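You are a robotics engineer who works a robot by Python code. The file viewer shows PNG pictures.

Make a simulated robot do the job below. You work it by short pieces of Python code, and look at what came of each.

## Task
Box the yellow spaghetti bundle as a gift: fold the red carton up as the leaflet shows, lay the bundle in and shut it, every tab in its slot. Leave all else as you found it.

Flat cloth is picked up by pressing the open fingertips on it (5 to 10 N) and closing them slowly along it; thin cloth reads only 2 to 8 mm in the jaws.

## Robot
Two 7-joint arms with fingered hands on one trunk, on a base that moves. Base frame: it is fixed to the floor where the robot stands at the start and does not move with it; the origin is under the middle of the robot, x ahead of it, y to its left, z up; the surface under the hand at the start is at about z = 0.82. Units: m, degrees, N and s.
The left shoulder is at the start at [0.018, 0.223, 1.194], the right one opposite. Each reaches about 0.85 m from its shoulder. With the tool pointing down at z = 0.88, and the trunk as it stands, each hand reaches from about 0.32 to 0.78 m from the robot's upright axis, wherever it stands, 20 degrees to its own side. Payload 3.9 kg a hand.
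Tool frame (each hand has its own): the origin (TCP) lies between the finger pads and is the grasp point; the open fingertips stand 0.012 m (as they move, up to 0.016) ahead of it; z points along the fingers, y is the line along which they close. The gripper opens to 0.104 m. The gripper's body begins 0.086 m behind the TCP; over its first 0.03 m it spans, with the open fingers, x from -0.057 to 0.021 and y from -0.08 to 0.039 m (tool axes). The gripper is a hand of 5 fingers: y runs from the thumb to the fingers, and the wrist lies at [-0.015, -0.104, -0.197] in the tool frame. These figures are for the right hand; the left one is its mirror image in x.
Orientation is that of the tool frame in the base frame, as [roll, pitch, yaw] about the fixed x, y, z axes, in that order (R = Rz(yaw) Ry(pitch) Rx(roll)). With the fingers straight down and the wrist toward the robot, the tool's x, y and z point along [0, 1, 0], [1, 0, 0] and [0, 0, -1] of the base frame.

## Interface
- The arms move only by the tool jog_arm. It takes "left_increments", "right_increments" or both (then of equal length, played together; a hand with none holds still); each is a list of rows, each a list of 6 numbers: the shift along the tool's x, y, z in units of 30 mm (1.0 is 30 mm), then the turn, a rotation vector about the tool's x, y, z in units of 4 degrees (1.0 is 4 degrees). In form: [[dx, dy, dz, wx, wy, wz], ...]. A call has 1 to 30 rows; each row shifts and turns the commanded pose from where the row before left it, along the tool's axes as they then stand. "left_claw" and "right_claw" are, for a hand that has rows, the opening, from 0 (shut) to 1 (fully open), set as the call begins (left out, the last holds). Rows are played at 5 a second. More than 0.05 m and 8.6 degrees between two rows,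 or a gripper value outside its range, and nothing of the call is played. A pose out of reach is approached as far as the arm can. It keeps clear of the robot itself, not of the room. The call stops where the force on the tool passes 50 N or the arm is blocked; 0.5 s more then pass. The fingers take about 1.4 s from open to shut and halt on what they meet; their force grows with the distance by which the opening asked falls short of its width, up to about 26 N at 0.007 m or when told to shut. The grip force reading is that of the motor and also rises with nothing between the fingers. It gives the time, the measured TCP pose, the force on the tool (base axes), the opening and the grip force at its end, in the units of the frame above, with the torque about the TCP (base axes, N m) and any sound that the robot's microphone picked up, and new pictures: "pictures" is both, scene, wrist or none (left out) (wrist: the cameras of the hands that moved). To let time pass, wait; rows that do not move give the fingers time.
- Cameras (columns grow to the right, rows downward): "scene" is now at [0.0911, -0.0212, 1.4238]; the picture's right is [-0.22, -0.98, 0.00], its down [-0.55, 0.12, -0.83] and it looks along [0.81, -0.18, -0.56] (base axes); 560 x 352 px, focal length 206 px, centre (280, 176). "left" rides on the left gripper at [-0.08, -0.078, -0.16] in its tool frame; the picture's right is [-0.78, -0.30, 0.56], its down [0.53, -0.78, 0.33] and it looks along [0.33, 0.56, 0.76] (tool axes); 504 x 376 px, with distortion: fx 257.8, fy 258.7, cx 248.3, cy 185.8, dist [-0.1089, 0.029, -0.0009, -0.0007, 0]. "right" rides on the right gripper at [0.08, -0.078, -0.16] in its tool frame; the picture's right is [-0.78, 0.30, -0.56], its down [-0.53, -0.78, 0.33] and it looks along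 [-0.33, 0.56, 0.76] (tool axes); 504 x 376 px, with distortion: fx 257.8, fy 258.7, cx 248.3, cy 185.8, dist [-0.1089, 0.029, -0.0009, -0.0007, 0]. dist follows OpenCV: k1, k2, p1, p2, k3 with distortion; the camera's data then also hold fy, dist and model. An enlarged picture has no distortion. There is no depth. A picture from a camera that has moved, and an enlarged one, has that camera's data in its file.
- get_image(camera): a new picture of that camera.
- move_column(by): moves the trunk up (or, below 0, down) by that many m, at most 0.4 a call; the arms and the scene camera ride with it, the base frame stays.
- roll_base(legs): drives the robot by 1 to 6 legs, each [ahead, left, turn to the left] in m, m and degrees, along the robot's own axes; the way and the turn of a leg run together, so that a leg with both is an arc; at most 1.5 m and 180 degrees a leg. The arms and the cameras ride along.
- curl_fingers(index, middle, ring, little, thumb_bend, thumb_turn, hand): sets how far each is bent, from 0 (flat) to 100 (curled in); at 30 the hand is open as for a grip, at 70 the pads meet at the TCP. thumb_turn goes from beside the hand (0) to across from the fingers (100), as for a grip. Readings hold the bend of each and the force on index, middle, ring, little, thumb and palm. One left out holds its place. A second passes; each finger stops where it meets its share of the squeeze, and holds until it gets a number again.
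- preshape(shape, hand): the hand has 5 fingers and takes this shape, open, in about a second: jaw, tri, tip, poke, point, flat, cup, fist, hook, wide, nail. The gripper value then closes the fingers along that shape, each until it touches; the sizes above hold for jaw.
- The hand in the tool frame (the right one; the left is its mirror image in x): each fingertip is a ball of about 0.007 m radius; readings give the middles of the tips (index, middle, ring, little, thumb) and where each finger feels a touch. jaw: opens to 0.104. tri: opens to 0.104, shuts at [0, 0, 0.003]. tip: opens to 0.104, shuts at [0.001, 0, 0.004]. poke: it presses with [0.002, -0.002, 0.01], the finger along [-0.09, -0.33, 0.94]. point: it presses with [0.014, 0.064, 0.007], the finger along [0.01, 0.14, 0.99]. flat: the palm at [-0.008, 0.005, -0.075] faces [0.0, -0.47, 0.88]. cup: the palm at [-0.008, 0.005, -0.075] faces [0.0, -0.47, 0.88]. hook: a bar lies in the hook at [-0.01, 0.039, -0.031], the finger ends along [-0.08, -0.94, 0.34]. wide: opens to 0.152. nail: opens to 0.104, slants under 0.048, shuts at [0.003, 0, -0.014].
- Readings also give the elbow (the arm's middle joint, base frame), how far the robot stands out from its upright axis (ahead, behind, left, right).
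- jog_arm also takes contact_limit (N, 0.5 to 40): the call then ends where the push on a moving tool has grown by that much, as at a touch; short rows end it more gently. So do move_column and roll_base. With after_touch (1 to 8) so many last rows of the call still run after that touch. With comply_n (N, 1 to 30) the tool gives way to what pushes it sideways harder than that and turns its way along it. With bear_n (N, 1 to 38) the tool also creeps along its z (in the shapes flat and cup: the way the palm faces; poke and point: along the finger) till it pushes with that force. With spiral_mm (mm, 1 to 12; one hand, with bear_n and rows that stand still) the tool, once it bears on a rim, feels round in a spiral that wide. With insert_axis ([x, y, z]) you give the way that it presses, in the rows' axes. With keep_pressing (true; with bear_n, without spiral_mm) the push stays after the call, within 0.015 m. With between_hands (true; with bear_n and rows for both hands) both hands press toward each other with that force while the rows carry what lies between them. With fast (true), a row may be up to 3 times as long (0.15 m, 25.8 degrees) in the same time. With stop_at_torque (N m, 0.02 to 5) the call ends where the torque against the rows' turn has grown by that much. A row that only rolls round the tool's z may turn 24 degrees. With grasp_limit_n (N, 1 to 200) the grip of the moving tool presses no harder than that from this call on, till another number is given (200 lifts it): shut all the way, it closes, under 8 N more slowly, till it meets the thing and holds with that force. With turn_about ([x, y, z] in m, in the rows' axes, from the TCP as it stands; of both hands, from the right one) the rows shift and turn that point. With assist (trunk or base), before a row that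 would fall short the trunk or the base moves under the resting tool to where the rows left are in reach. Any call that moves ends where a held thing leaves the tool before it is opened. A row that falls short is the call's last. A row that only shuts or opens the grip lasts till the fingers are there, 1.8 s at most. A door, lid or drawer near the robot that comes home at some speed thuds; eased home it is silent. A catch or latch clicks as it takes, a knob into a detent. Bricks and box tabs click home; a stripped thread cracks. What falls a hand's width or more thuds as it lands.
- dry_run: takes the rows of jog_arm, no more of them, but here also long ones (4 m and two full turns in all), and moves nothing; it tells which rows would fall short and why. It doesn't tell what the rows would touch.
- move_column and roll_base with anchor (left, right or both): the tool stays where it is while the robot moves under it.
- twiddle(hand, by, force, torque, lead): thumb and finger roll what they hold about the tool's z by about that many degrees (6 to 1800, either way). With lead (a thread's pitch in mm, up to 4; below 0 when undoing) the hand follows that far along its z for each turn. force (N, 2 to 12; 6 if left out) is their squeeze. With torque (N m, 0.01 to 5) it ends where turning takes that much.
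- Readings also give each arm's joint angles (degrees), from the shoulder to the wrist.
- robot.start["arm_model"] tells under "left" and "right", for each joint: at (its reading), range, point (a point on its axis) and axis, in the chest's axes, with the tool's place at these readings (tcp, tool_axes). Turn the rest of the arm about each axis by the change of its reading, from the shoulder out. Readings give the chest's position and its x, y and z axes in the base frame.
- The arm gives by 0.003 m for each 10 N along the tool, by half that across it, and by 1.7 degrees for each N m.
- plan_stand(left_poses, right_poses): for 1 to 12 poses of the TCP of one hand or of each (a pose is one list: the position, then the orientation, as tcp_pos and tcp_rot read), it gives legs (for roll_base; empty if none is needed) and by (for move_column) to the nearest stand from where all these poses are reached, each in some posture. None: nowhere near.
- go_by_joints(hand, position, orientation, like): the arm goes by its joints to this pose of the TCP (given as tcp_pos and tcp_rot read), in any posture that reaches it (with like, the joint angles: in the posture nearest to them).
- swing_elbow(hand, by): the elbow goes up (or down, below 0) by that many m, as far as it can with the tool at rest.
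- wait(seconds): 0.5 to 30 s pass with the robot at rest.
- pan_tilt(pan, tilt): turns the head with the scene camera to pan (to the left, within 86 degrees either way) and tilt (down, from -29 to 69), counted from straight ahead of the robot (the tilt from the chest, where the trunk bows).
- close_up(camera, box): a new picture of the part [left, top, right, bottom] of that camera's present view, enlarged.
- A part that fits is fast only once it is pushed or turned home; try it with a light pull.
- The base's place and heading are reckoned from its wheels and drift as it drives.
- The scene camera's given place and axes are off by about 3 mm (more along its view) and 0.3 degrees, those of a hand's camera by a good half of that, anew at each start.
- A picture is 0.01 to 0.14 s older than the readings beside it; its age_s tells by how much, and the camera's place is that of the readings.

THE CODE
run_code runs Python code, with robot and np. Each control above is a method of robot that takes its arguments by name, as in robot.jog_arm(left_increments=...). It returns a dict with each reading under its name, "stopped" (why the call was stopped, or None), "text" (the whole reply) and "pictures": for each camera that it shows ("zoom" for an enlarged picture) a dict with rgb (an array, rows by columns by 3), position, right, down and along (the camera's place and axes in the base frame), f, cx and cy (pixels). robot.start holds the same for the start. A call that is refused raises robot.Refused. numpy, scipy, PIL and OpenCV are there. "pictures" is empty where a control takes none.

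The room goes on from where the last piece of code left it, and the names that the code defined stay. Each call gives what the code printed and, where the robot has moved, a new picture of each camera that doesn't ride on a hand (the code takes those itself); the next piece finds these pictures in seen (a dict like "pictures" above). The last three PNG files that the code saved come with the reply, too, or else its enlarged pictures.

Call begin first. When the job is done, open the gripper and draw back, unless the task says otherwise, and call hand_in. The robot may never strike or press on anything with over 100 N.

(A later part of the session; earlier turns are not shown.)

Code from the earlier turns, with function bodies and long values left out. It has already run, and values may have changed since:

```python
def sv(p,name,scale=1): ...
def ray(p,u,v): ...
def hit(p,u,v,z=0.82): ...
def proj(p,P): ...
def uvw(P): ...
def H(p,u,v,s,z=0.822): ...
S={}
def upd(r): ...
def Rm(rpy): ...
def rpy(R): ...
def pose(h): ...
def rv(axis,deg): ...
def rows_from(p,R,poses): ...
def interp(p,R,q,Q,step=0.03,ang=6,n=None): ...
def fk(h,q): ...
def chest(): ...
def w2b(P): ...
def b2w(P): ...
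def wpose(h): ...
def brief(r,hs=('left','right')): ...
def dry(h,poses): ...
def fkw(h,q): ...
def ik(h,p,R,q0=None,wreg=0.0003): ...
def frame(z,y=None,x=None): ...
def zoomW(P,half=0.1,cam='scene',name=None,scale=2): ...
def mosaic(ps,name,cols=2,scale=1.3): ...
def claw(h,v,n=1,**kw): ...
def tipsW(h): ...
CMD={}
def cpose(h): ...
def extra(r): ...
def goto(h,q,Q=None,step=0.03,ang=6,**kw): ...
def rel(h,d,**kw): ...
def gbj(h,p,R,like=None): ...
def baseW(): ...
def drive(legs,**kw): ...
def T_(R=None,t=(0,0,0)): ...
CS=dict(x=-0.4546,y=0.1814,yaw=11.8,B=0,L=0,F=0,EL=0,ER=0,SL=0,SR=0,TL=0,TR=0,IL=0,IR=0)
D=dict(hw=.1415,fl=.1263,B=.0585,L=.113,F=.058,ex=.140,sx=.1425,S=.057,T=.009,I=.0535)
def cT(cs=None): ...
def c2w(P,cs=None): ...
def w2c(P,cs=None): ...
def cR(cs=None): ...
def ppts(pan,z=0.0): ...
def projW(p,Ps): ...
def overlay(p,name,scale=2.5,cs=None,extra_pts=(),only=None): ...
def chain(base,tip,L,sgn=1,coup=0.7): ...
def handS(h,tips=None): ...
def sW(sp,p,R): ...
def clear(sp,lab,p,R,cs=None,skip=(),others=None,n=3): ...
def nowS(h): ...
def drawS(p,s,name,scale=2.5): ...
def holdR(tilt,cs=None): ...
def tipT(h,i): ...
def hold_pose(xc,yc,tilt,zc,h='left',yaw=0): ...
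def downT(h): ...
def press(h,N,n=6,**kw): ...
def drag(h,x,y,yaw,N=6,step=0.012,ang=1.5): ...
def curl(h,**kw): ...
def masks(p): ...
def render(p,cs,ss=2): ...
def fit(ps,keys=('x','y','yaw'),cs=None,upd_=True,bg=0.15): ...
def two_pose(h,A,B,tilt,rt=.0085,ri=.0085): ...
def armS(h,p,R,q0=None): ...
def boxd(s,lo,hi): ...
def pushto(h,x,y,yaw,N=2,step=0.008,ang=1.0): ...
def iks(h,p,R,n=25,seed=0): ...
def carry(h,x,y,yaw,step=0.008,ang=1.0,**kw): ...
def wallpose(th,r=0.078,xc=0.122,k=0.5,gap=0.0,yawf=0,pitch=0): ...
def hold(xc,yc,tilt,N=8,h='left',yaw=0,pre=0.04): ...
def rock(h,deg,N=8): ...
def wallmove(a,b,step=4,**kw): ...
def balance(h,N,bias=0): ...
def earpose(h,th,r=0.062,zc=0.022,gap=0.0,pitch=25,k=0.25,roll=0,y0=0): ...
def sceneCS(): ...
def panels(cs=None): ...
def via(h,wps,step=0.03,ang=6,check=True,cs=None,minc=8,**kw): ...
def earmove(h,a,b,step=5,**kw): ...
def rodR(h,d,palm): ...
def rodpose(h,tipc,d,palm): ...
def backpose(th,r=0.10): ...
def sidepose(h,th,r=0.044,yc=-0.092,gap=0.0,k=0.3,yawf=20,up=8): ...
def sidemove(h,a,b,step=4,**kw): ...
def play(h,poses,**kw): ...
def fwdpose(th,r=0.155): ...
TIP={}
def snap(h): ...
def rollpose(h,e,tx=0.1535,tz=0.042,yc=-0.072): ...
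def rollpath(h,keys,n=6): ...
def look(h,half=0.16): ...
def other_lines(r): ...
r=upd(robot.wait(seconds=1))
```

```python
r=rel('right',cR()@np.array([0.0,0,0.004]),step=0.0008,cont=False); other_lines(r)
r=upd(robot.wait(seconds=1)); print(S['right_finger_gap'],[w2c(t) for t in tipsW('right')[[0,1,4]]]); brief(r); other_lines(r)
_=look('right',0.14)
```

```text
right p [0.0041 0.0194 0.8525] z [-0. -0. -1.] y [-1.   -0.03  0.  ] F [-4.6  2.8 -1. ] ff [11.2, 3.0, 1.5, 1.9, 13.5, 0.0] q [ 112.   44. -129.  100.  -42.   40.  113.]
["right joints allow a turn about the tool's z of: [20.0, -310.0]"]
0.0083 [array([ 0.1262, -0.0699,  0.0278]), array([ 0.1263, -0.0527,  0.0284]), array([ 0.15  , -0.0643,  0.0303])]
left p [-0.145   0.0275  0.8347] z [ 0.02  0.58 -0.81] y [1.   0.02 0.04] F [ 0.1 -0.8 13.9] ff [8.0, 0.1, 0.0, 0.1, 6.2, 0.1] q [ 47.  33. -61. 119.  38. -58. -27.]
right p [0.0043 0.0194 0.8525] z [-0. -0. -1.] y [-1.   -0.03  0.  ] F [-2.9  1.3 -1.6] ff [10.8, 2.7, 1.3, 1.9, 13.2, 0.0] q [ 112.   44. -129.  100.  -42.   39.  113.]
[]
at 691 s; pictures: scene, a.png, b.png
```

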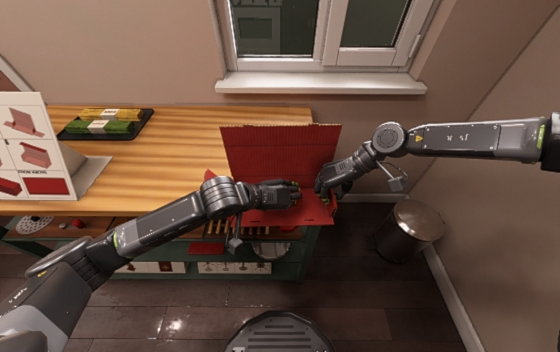

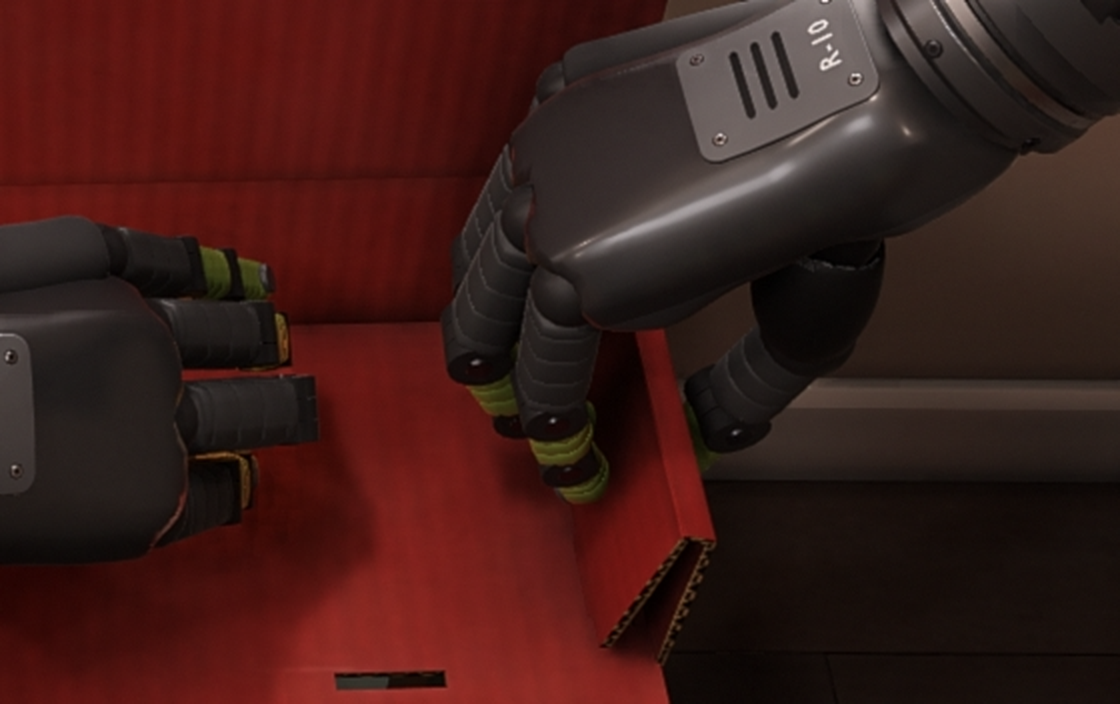

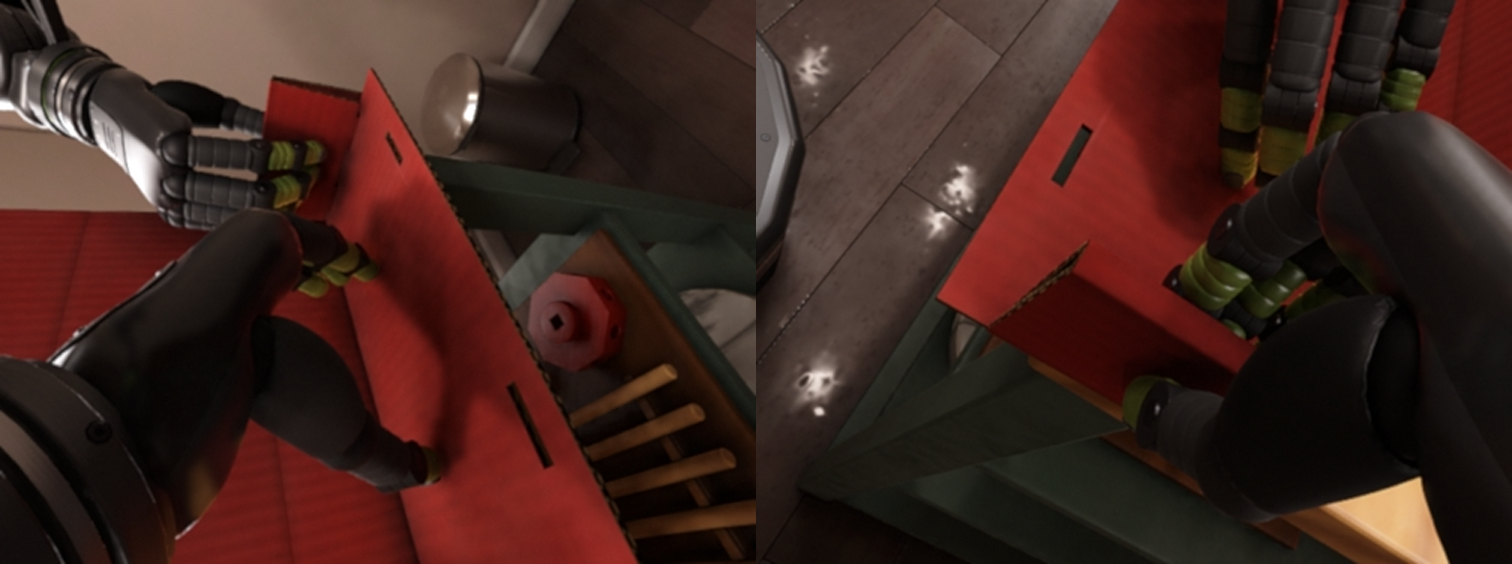

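```python
r=rel('right',cR()@np.array([0.001,0,0.002]),step=0.0005,cont=False,claw=0.0,grasp_limit_n=200); other_lines(r)
r=upd(robot.wait(seconds=1)); print(S['right_finger_gap'],[w2c(t) for t in tipsW('right')[[0,1,4]]]); brief(r); other_lines(r)
_=look('right',0.14)
z=zoomW(c2w([0.135,-0.10,0.025]),0.07,name='c.png')
```

```text
right p [0.0077 0.018  0.8538] z [ 0. -0. -1.] y [-1.   -0.03  0.  ] F [-0.5  0.5 -5.6] ff [14.3, 5.3, 1.4, 3.5, 22.8, 0.0] q [ 112.   44. -129.  100.  -42.   40.  112.]
["right joints allow a turn about the tool's z of: [20.0, -310.0]"]
0.0001 [array([ 0.1326, -0.0709,  0.0285]), array([ 0.1329, -0.0518,  0.0301]), array([ 0.1501, -0.0661,  0.0303])]
left p [-0.1445  0.0273  0.8349] z [ 0.02  0.58 -0.81] y [1.   0.02 0.04] F [-0.3 -1.6 14.4] ff [10.1, 0.1, 0.0, 0.0, 4.4, 0.1] q [ 47.  33. -61. 119.  38. -57. -27.]
right p [0.0078 0.0182 0.8538] z [-0. -0. -1.] y [-1.   -0.03  0.  ] F [-1.9 -0.6 -5.1] ff [14.2, 5.3, 1.3, 3.6, 22.9, 0.0] q [ 112.   44. -129.  100.  -42.   40.  112.]
[]
at 698 s; pictures: scene, a.png, b.png, c.png
```

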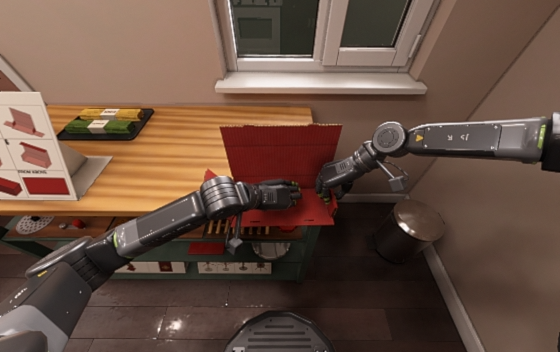

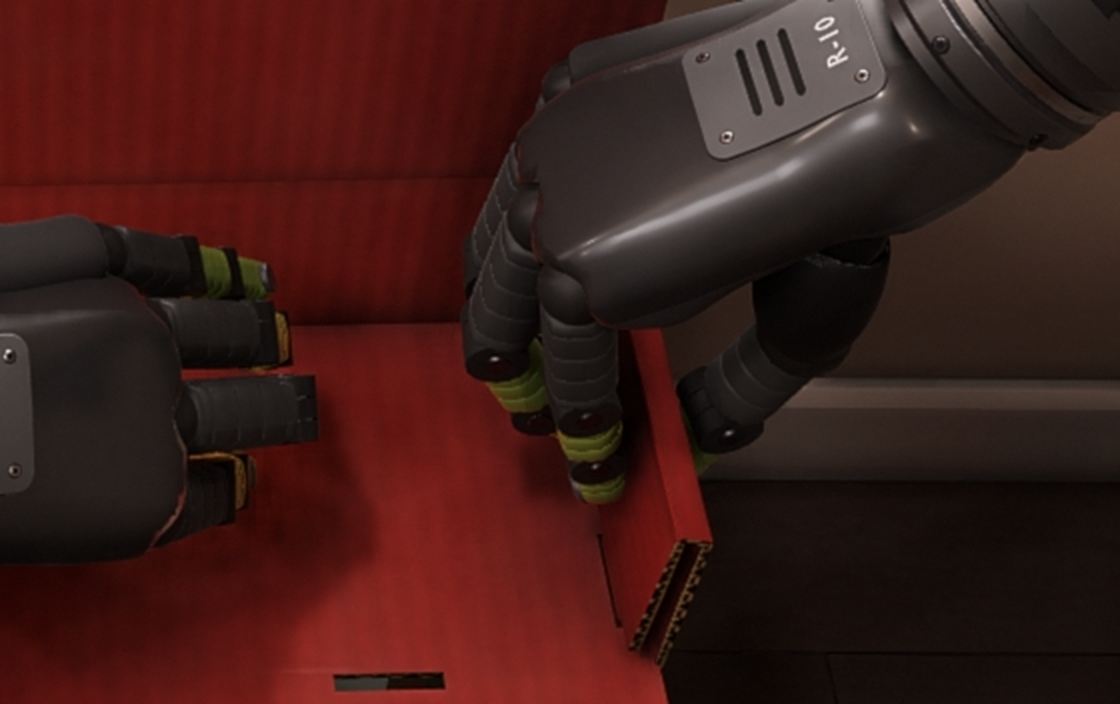

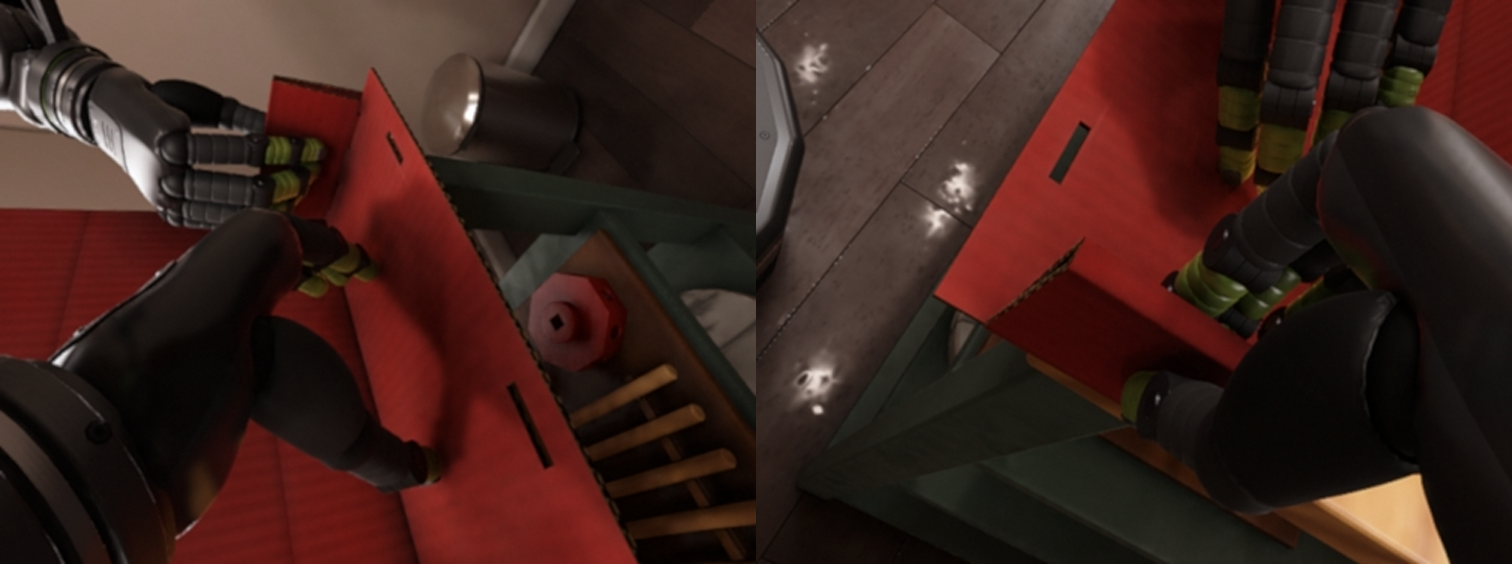

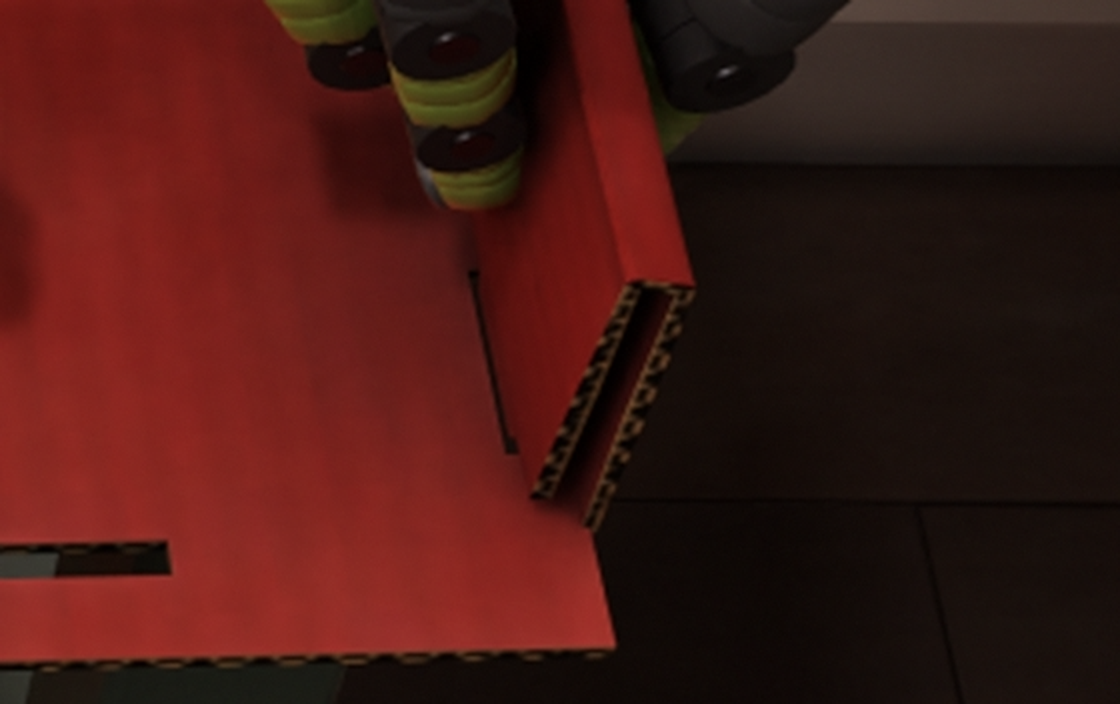

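```python
r=rel('right',[0,0,-0.003],step=0.0006,cont=False); other_lines(r); print(list(r.keys()))
r=rel('right',[0,0,-0.002],step=0.0006,cont=False); other_lines(r)
z=zoomW(c2w([0.135,-0.10,0.025]),0.07,name='c.png')
```

```text
right p [0.0074 0.0182 0.8533] z [-0. -0. -1.] y [-1.   -0.03  0.  ] F [-1.5  0.2  0.4] ff [14.7, 6.6, 2.7, 2.1, 25.0, 0.0] q [ 112.   44. -129.  100.  -42.   40.  112.]
["right joints allow a turn about the tool's z of: [20.0, -310.0]"]
['stopped', 'text', 't', 'left_tcp_pos', 'left_tcp_rot', 'left_force', 'left_still pressing with', 'left_torque', 'left_finger_gap', 'left_gripper_force', 'left_shape', 'left_bend', 'left_finger forces', 'left_fingertips', 'left_touch', 'left_joint angles', 'left_elbow', 'right_tcp_pos', 'right_tcp_rot', 'right_force', 'right_torque', 'right_finger_gap', 'right_gripper_force', 'right_shape', 'right_bend', 'right_finger forces', 'right_fingertips', 'right_touch', 'right_joint angles', 'right_elbow', "right joints allow a turn about the tool's z of", 'trunk travel left (down, up)', 'robot x, y, heading', 'stands out', 'chest position', 'chest axes', 'head pan, tilt', 'pictures']
right p [0.006  0.0177 0.852 ] z [-0. -0. -1.] y [-1.   -0.03  0.  ] F [-0.8  0.6  4.8] ff [15.0, 6.8, 2.7, 2.1, 26.0, 0.0] q [ 112.   44. -129.  100.  -42.   40.  112.]
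["right joints allow a turn about the tool's z of: [20.0, -310.0]"]
at 702 s; pictures: scene, c.png
```

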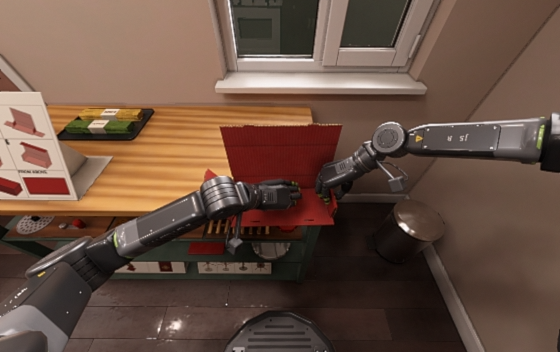

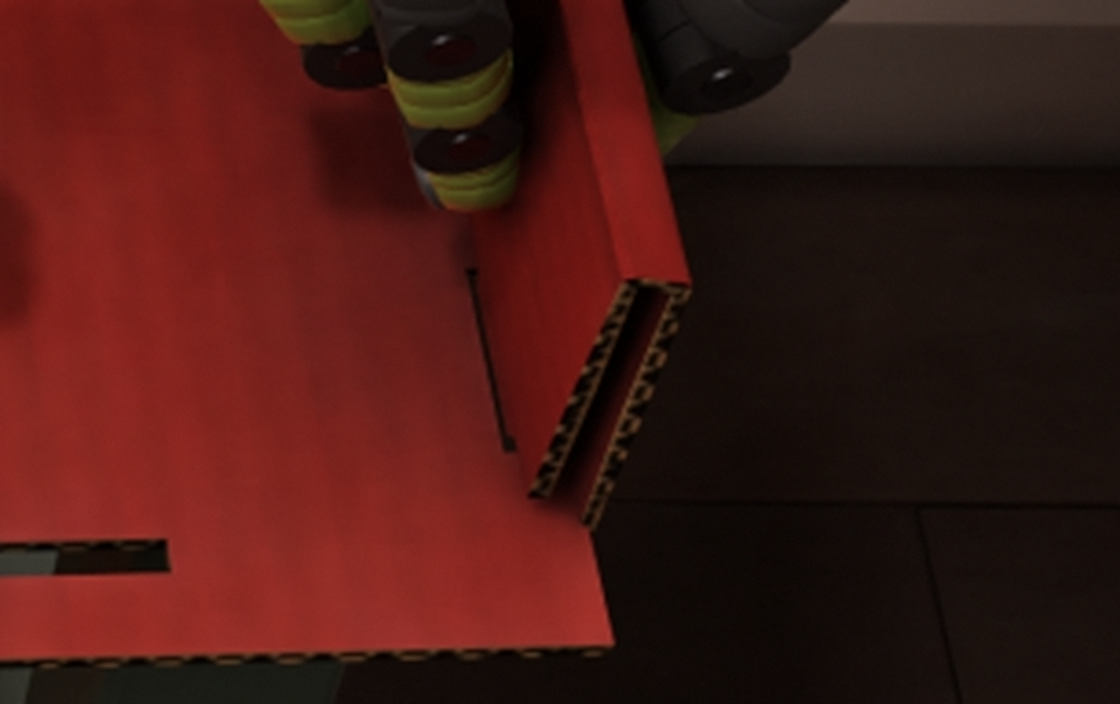

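```python
r=rel('right',[0,0,0.002],step=0.001,cont=False); other_lines(r)
r=claw('right',0.14,n=3); other_lines(r); brief(r,('right',)); print(S['right_finger_gap'])
z1=zoomW(c2w([0.135,-0.10,0.025]),0.07)
r=claw('right',0.30,n=3); other_lines(r); brief(r,('right',)); print(S['right_finger_gap'])
z2=zoomW(c2w([0.135,-0.08,0.025]),0.09); mosaic([z1,z2],'c.png',1,1.8)
```

```text
right p [0.006  0.0177 0.8523] z [-0. -0. -1.] y [-1.   -0.03  0.  ] F [-0.7  0.7  0.9] ff [15.0, 6.7, 2.2, 2.2, 25.4, 0.1] q [ 112.   44. -129.  100.  -42.   40.  112.]
["right joints allow a turn about the tool's z of: [20.0, -310.0]"]
["right joints allow a turn about the tool's z of: [20.0, -310.0]", 'heard: click, click']
right p [0.0065 0.0177 0.8516] z [ 0. -0. -1.] y [-1.   -0.02 -0.  ] F [-0.2 -0.4  0.5] ff [0.1, 0.0, 0.0, 0.1, 0.0, 0.1] q [ 112.   44. -129.  100.  -42.   39.  113.]
heard click, click
0.0137
["right joints allow a turn about the tool's z of: [20.0, -310.0]"]
right p [0.0064 0.0177 0.8516] z [ 0. -0. -1.] y [-1.   -0.02 -0.  ] F [ 0.5 -0.8  0.4] ff [0.0, 0.1, 0.0, 0.0, 0.1, 0.0] q [ 112.   44. -129.  100.  -42.   39.  113.]
0.0294
at 709 s; pictures: scene, c.png
```

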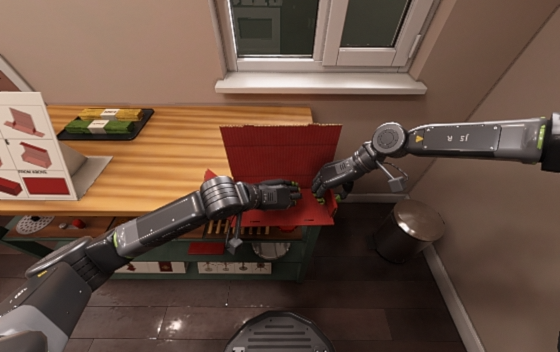

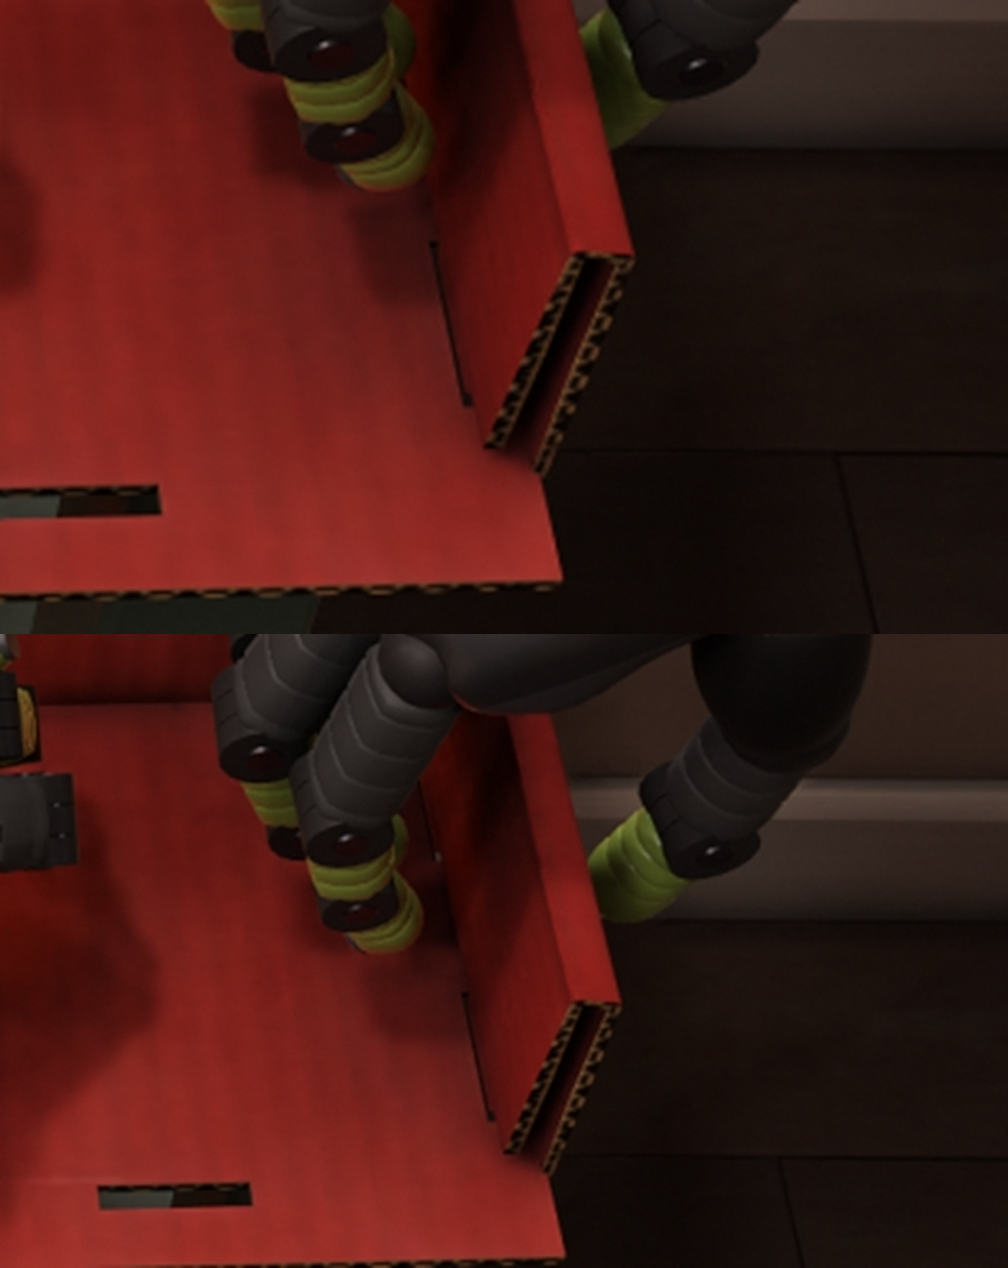

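```python
CS.update(SR=90,TR=90,IR=90,ER=90); D['T']=0.0055; D['S']=0.055; D['sx']=0.1415; D['I']=0.052
CMD.pop('right',None); rel('right',[0,0,0.06],step=0.012,quiet=True); rel('right',[0.06,-0.03,0.03])
CMD.pop('left',None); rel('left',[0,-0.015,0.035],step=0.015,quiet=True); CMD.pop('left',None); rel('left',[0,-0.04,0.09],quiet=True); rel('left',[-0.25,0.0,0.02])
upd(robot.preshape(shape='jaw',hand='right')); claw('right',1.0)
pz=zoomW(c2w([0.0,0.0,0.07]),0.30); overlay(pz,'a.png',2.4,sceneCS())
z=zoomW(c2w([-0.14,-0.05,0.04]),0.12); overlay(z,'b.png',2,sceneCS())
z=zoomW(c2w([0.13,-0.05,0.04]),0.12); overlay(z,'c.png',2,sceneCS())
```

```text
right p [ 0.0668 -0.0136  0.9407] z [-0. -0. -1.] y [-1.   -0.02  0.  ] F [-0.1 -0.3 -0.1] ff [0.0, 0.0, 0.0, 0.0, 0.0, 0.1] q [ 124.   58. -127.  108.  -44.   54.  116.]
left p [-0.3967 -0.0291  0.9713] z [ 0.01  0.57 -0.82] y [1.   0.03 0.03] F [ 0.4 -0.4  0.5] ff [0.1, 0.0, 0.0, 0.0, 0.0, 0.1] q [ 38.  91. -31. 132. 104. -41. -64.]
at 722 s; pictures: scene, a.png, b.png, c.png
```

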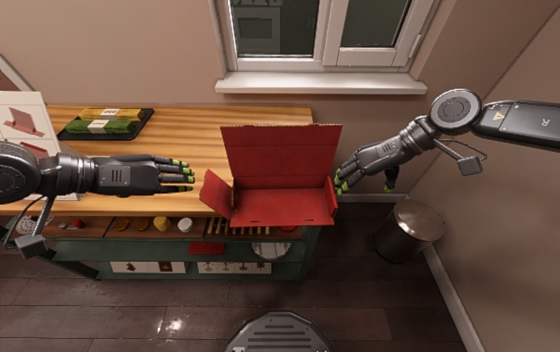

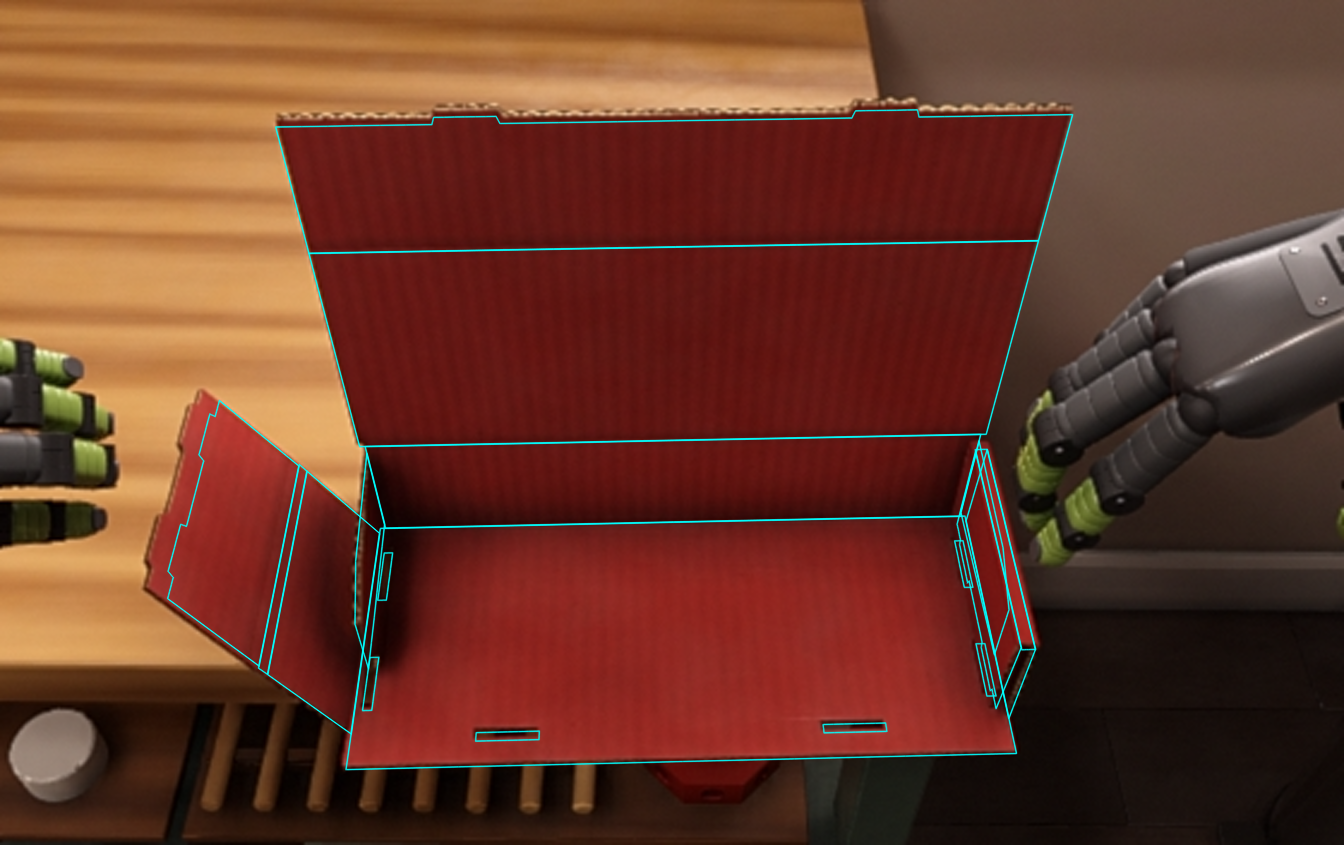

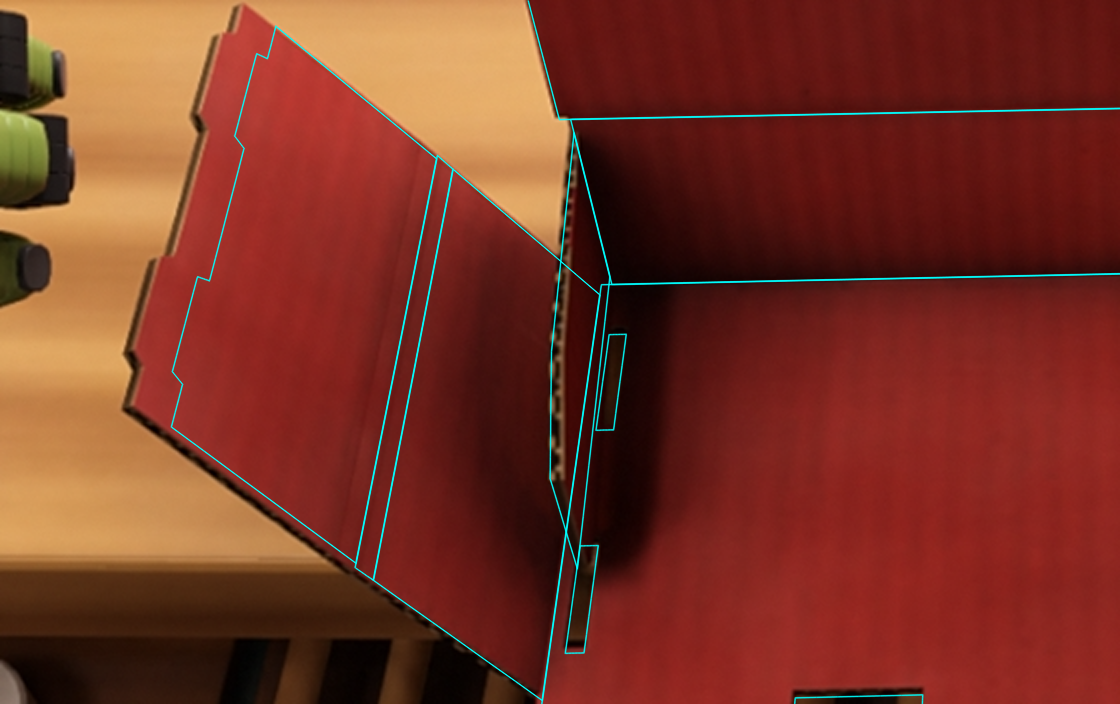

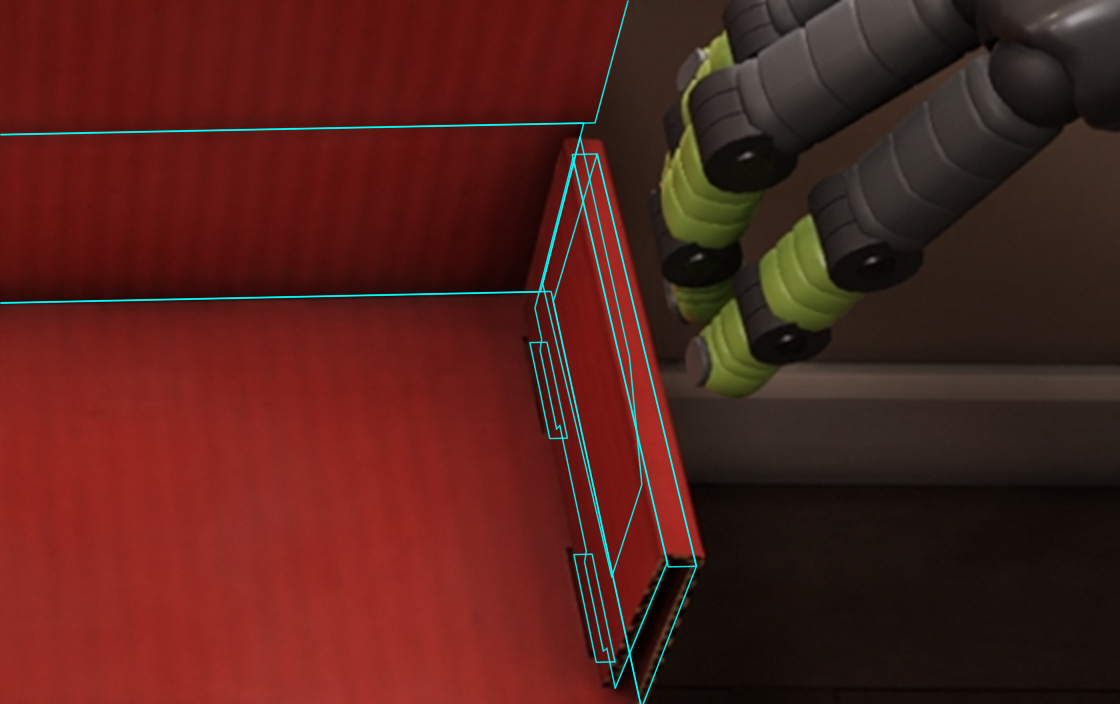

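```python
D.update(T=0.009,S=0.057,sx=0.1425,I=0.0535); CS.update(SL=62)
PH,QH=hold_pose(0.015,-0.054,35,0.002,'right')
via('right',[([0.03,-0.02,0.96],QH),(PH+[0,-0.03,0.10],QH)])
hold(0.015,-0.054,35,N=14,h='right',pre=0.03); balance('right',16,2)
curl('left',index=53,middle=52,ring=53,little=46,thumb_bend=61); upd(robot.wait(seconds=1)); snap('left'); print(TIP['left'],S['left_bend'])
spP,labP=handS('left'); oth=nowS('right'); q=None
for e,tx,tz,st in((55,.245,.042,dict()),(55,.164,.052,dict(SL=90,TL=25,IL=5)),(28,.156,.051,dict(SL=90,TL=80,IL=5)),(0,.157,.041,dict(SL=90,TL=100,IL=40)),(0,.1545,.030,dict(SL=90,TL=100,IL=55))):
    P,Q=rollpose('left',e,tx,tz); q,er,_,pts=ik('left',P,Q,q)
    print(e,w2c(P+Q@TIP['left'][0]),clear(spP,labP,P,Q,dict(CS,**st),others=oth,n=4),np.round(q),round(er,3),pts[3],pts[5])
```

```text
min clear (49.0, 'TR', 'thumb3') at 9 / 12
right p [-0.1183 -0.0039  0.9337] z [-0.04  0.57 -0.82] y [-1.   -0.03  0.03] F [ 0.5 -0.1 -0.4] ff [0.1, 0.0, 0.0, 0.0, 0.0, 0.0] q [  83.   43.  -83.  130. -128.   52.  173.]
right p [-0.1195  0.0271  0.8336] z [-0.05  0.59 -0.81] y [-1.   -0.03  0.04] F [-1.   0.4 16.1] ff [8.9, 0.1, 0.1, 0.1, 6.6, 0.0] q [  55.   39.  -70.  119. -137.   49.  154.]
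left fingers [36.0, 52.0, 53.0, 46.0, 53.0, 98.0] [[-0.0067, 0.0471, 0.0059], [0.011, 0.0307, 0.0038], [0.0278, 0.0301, 0.0002], [0.0417, 0.0406, -0.012], [-0.0057, -0.0212, 0.0024]] [0.0, 0.1, 0.0, 0.0, 0.0, 0.0]
[[-0.0067  0.0471  0.0059]
 [ 0.011   0.0307  0.0038]
 [ 0.0278  0.0301  0.0002]
 [ 0.0417  0.0406 -0.012 ]
 [-0.0057 -0.0212  0.0024]] [36.0, 52.0, 53.0, 46.0, 53.0, 98.0]
55 [-0.203  -0.073   0.0959] [(-0.5, 'IL', 'index3'), (30.4, 'table', 'thumb2'), (37.6, 'TL', 'middle3'), (45.6, 'SL', 'middle3')] [ 24.  37.  -5.  78. 129. -91. -83.] 0.0 [-0.5605 -0.2832  0.8863] [-0.5883  0.0179  0.9087]
55 [-0.122  -0.073   0.1059] [(-5.8, 'IL', 'index3'), (10.5, 'SL', 'thumb3'), (12.9, 'TL', 'thumb3'), (16.6, 'EL', 'thumb3')] [ 24.  30.  -8.  88. 122. -83. -77.] 0.0 [-0.5268 -0.278   0.8648] [-0.5073  0.0197  0.9187]
28 [-0.0941 -0.073   0.08  ] [(0.2, 'IL', 'middle3'), (2.5, 'SL', 'thumb3'), (8.2, 'TL', 'thumb3'), (8.6, 'EL', 'thumb3')] [ 38.  44. -30.  99. 110. -71. -61.] 0.0 [-0.5856 -0.2426  0.9343] [-0.4553  0.0209  1.0085]
0 [-0.0887 -0.073   0.0375] [(-0.4, 'IL', 'middle3'), (3.5, 'SL', 'thumb3'), (9.5, 'EL', 'thumb3'), (10.6, 'L', 'little1')] [ 69.  48. -68. 104.  97. -67. -40.] 0.0 [-0.597  -0.1787  1.0323] [-0.3723  0.0228  1.0609]
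0 [-0.0862 -0.073   0.0265] [(1.0, 'SL', 'thumb3'), (5.3, 'IL', 'middle3'), (7.0, 'EL', 'thumb3'), (10.4, 'L', 'little1')] [ 67.  48. -68. 104.  96. -67. -41.] 0.0 [-0.5945 -0.1791  1.0257] [-0.3698  0.0229  1.0499]
at 737 s; pictures: scene
```

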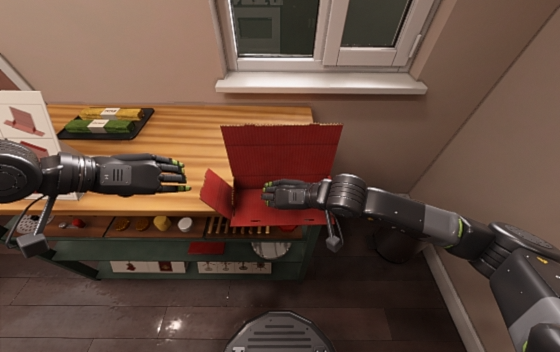

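```python
curl('left',index=54,thumb_bend=62); upd(robot.wait(seconds=1)); snap('left'); print(TIP['left'],S['left_bend'])
```

```text
left fingers [36.0, 52.0, 53.0, 46.0, 54.0, 98.0] [[-0.0068, 0.0482, 0.0064], [0.011, 0.0307, 0.0038], [0.0278, 0.0301, 0.0002], [0.0417, 0.0406, -0.012], [-0.0053, -0.0185, 0.0023]] [0.0, 0.0, 0.0, 0.0, 0.0, 0.1]
[[-0.0068  0.0482  0.0064]
 [ 0.011   0.0307  0.0038]
 [ 0.0278  0.0301  0.0002]
 [ 0.0417  0.0406 -0.012 ]
 [-0.0053 -0.0185  0.0023]] [36.0, 52.0, 53.0, 46.0, 54.0, 98.0]
at 741 s; pictures: scene
```

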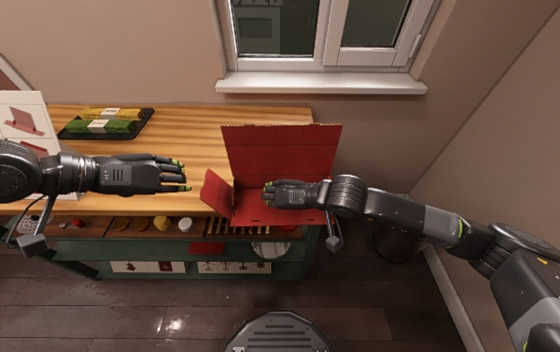

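```python
upd(robot.preshape(shape='jaw',hand='left')); claw('left',1.0); print(S['left_fingertips'])
claw('left',0.33,n=3,grasp_limit_n=200); snap('left'); print(TIP['left'],S['left_bend'],S['left_finger_gap'])
p=robot.get_image(camera='left')['pictures']['left']; sv(p,'a.png',1.6)
```

```text
[[-0.0064, 0.0595, 0.0038], [0.0111, 0.0589, 0.0035], [0.0277, 0.0597, 0.0008], [0.0433, 0.057, -0.0189], [-0.0003, -0.0598, 0.0015]]
[[-0.006   0.0234  0.0043]
 [ 0.0111  0.024   0.0042]
 [ 0.0276  0.0246  0.001 ]
 [ 0.043   0.0271 -0.0114]
 [ 0.0004 -0.0248  0.003 ]] [56.0, 57.0, 57.0, 56.0, 57.0, 100.0] 0.0335
at 747 s; pictures: scene, a.png
```

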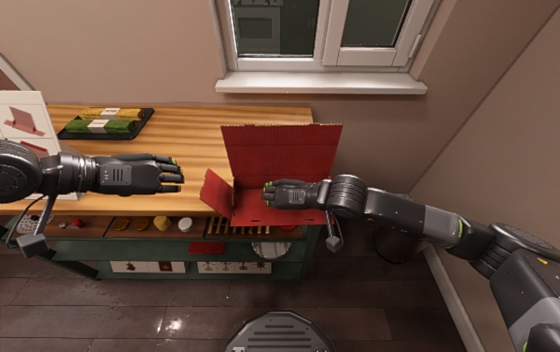

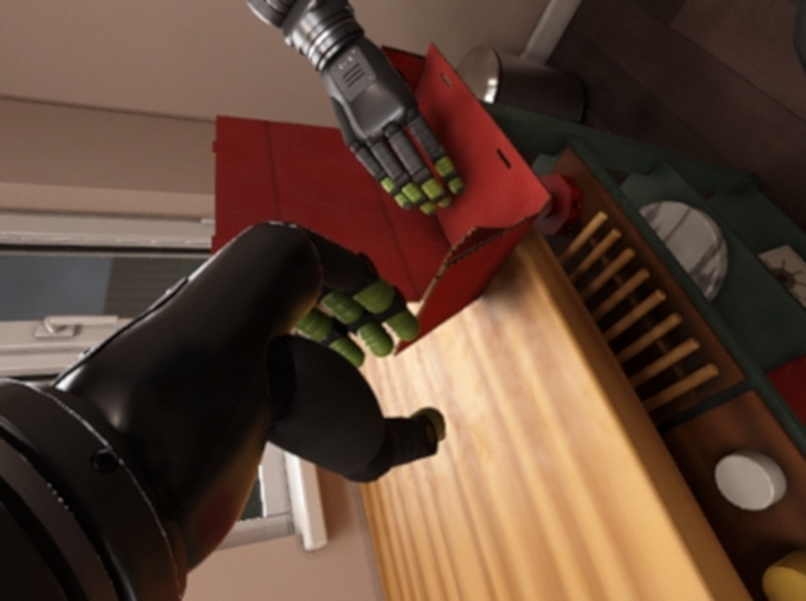

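```python
P,Q=rollpose('left',55,0.255,0.042)
via('left',[(P+[-0.02,0,0.07],Q),(P,Q)],minc=4)
upd(robot.wait(seconds=0.5)); CMD.pop('left',None)
play('left',[rollpose('left',55,tx) for tx in np.linspace(0.255,0.18,16)],contact_limit=8); print(S.get('left_touch'))
play('left',rollpath('left',[(55,.18,.042),(55,.164,.052),(45,.158,.053),(28,.156,.051)]),cont=False); print(S.get('left_touch'),[w2c(t) for t in tipsW('left')[[0,4]]])
_=look('left',0.14)
```

```text
min clear (20.4, 'IL', 'middle2') at 13 / 14
left p [-0.3753  0.0028  0.8846] z [ 0.82  0.02 -0.57] y [0.57 0.01 0.82] F [0.6 0.4 0.5] ff [0.0, 0.1, 0.0, 0.1, 0.1, 0.0] q [ 26.  48. -19.  79. 143. -85. -90.]
left p [-0.2971  0.0024  0.8837] z [ 0.82  0.01 -0.57] y [0.57 0.01 0.82] F [ 0.6  0.1 -0.2] ff [0.1, 0.6, 0.0, 0.0, 0.1, 0.0] q [ 26.  43. -22.  87. 138. -74. -86.]
[None, [0.009, 0.029, 0.0091], None, None, None]
left p [-0.2697  0.0052  0.888 ] z [ 0.47  0.02 -0.88] y [0.88 0.03 0.47] F [-1.1 -1.2  2.8] ff [0.1, 2.8, 0.0, 0.0, 0.1, 0.0] q [ 41.  49. -36. 102. 114. -65. -62.]
[None, [0.0087, 0.0222, 0.0112], None, None, None] [array([-0.1153, -0.077 ,  0.0749]), array([-0.1585, -0.0711,  0.0533])]
at 762 s; pictures: scene, a.png, b.png
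```

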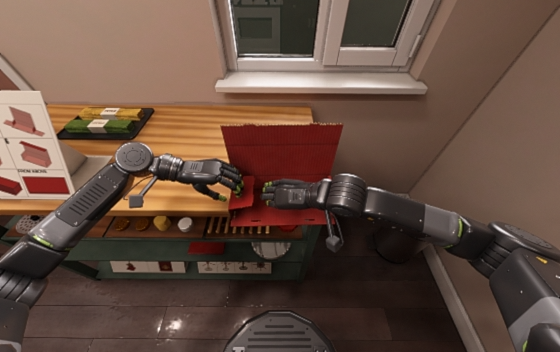

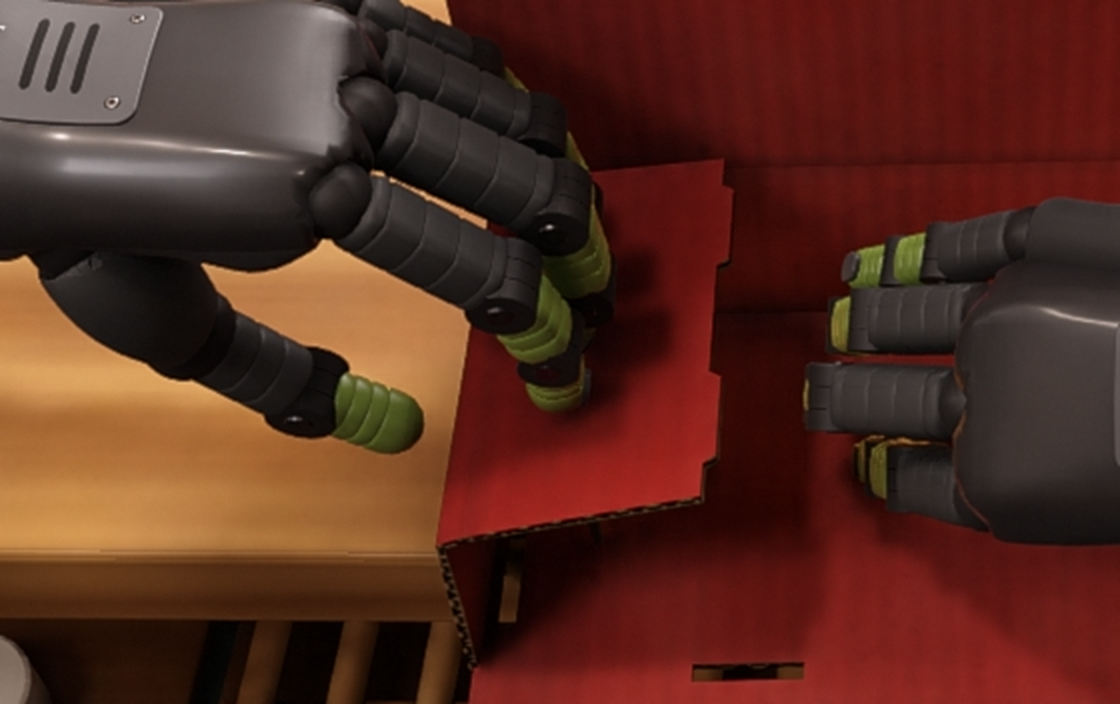

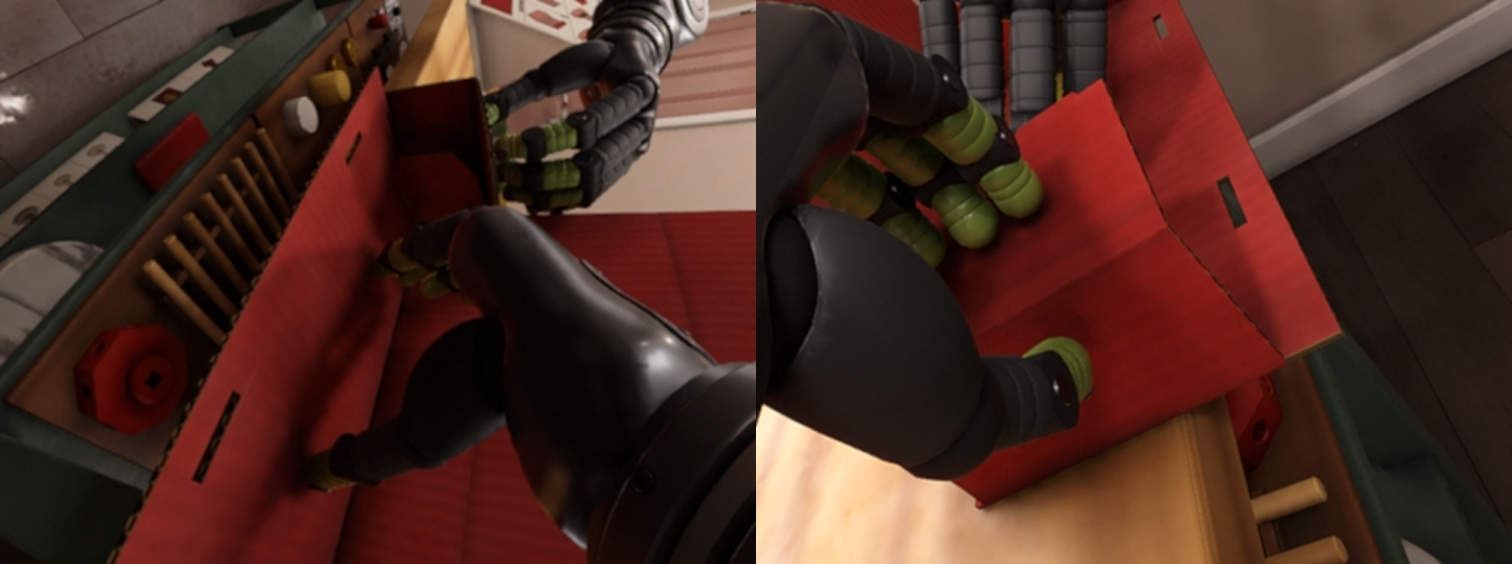

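```python
z0=zoomW(c2w([-0.125,-0.09,0.02]),0.07)
play('left',rollpath('left',[(28,.156,.051),(28,.163,.051)],n=5),cont=False); print(S.get('left_touch'),[w2c(t) for t in tipsW('left')[[0,4]]])
z1=zoomW(c2w([-0.125,-0.09,0.02]),0.07)
def gam(p,g=0.55): return (255*(p['rgb']/255.)**g).astype(np.uint8)
z2=zoomW(c2w([-0.125,-0.07,0.03]),0.08,cam='right')
mosaic([gam(z0),gam(z1),gam(z2)],'a.png',2,1.3)
```

```text
left p [-0.2745  0.005   0.8871] z [ 0.48  0.02 -0.88] y [0.88 0.03 0.48] F [0.7 1.1 2.4] ff [0.0, 2.6, 0.1, 0.0, 0.0, 0.1] q [ 40.  50. -36. 102. 115. -66. -63.]
[None, [0.0086, 0.0235, 0.0119], None, None, None] [array([-0.1201, -0.0772,  0.0741]), array([-0.1632, -0.0711,  0.0524])]
at 766 s; pictures: scene, a.png
```

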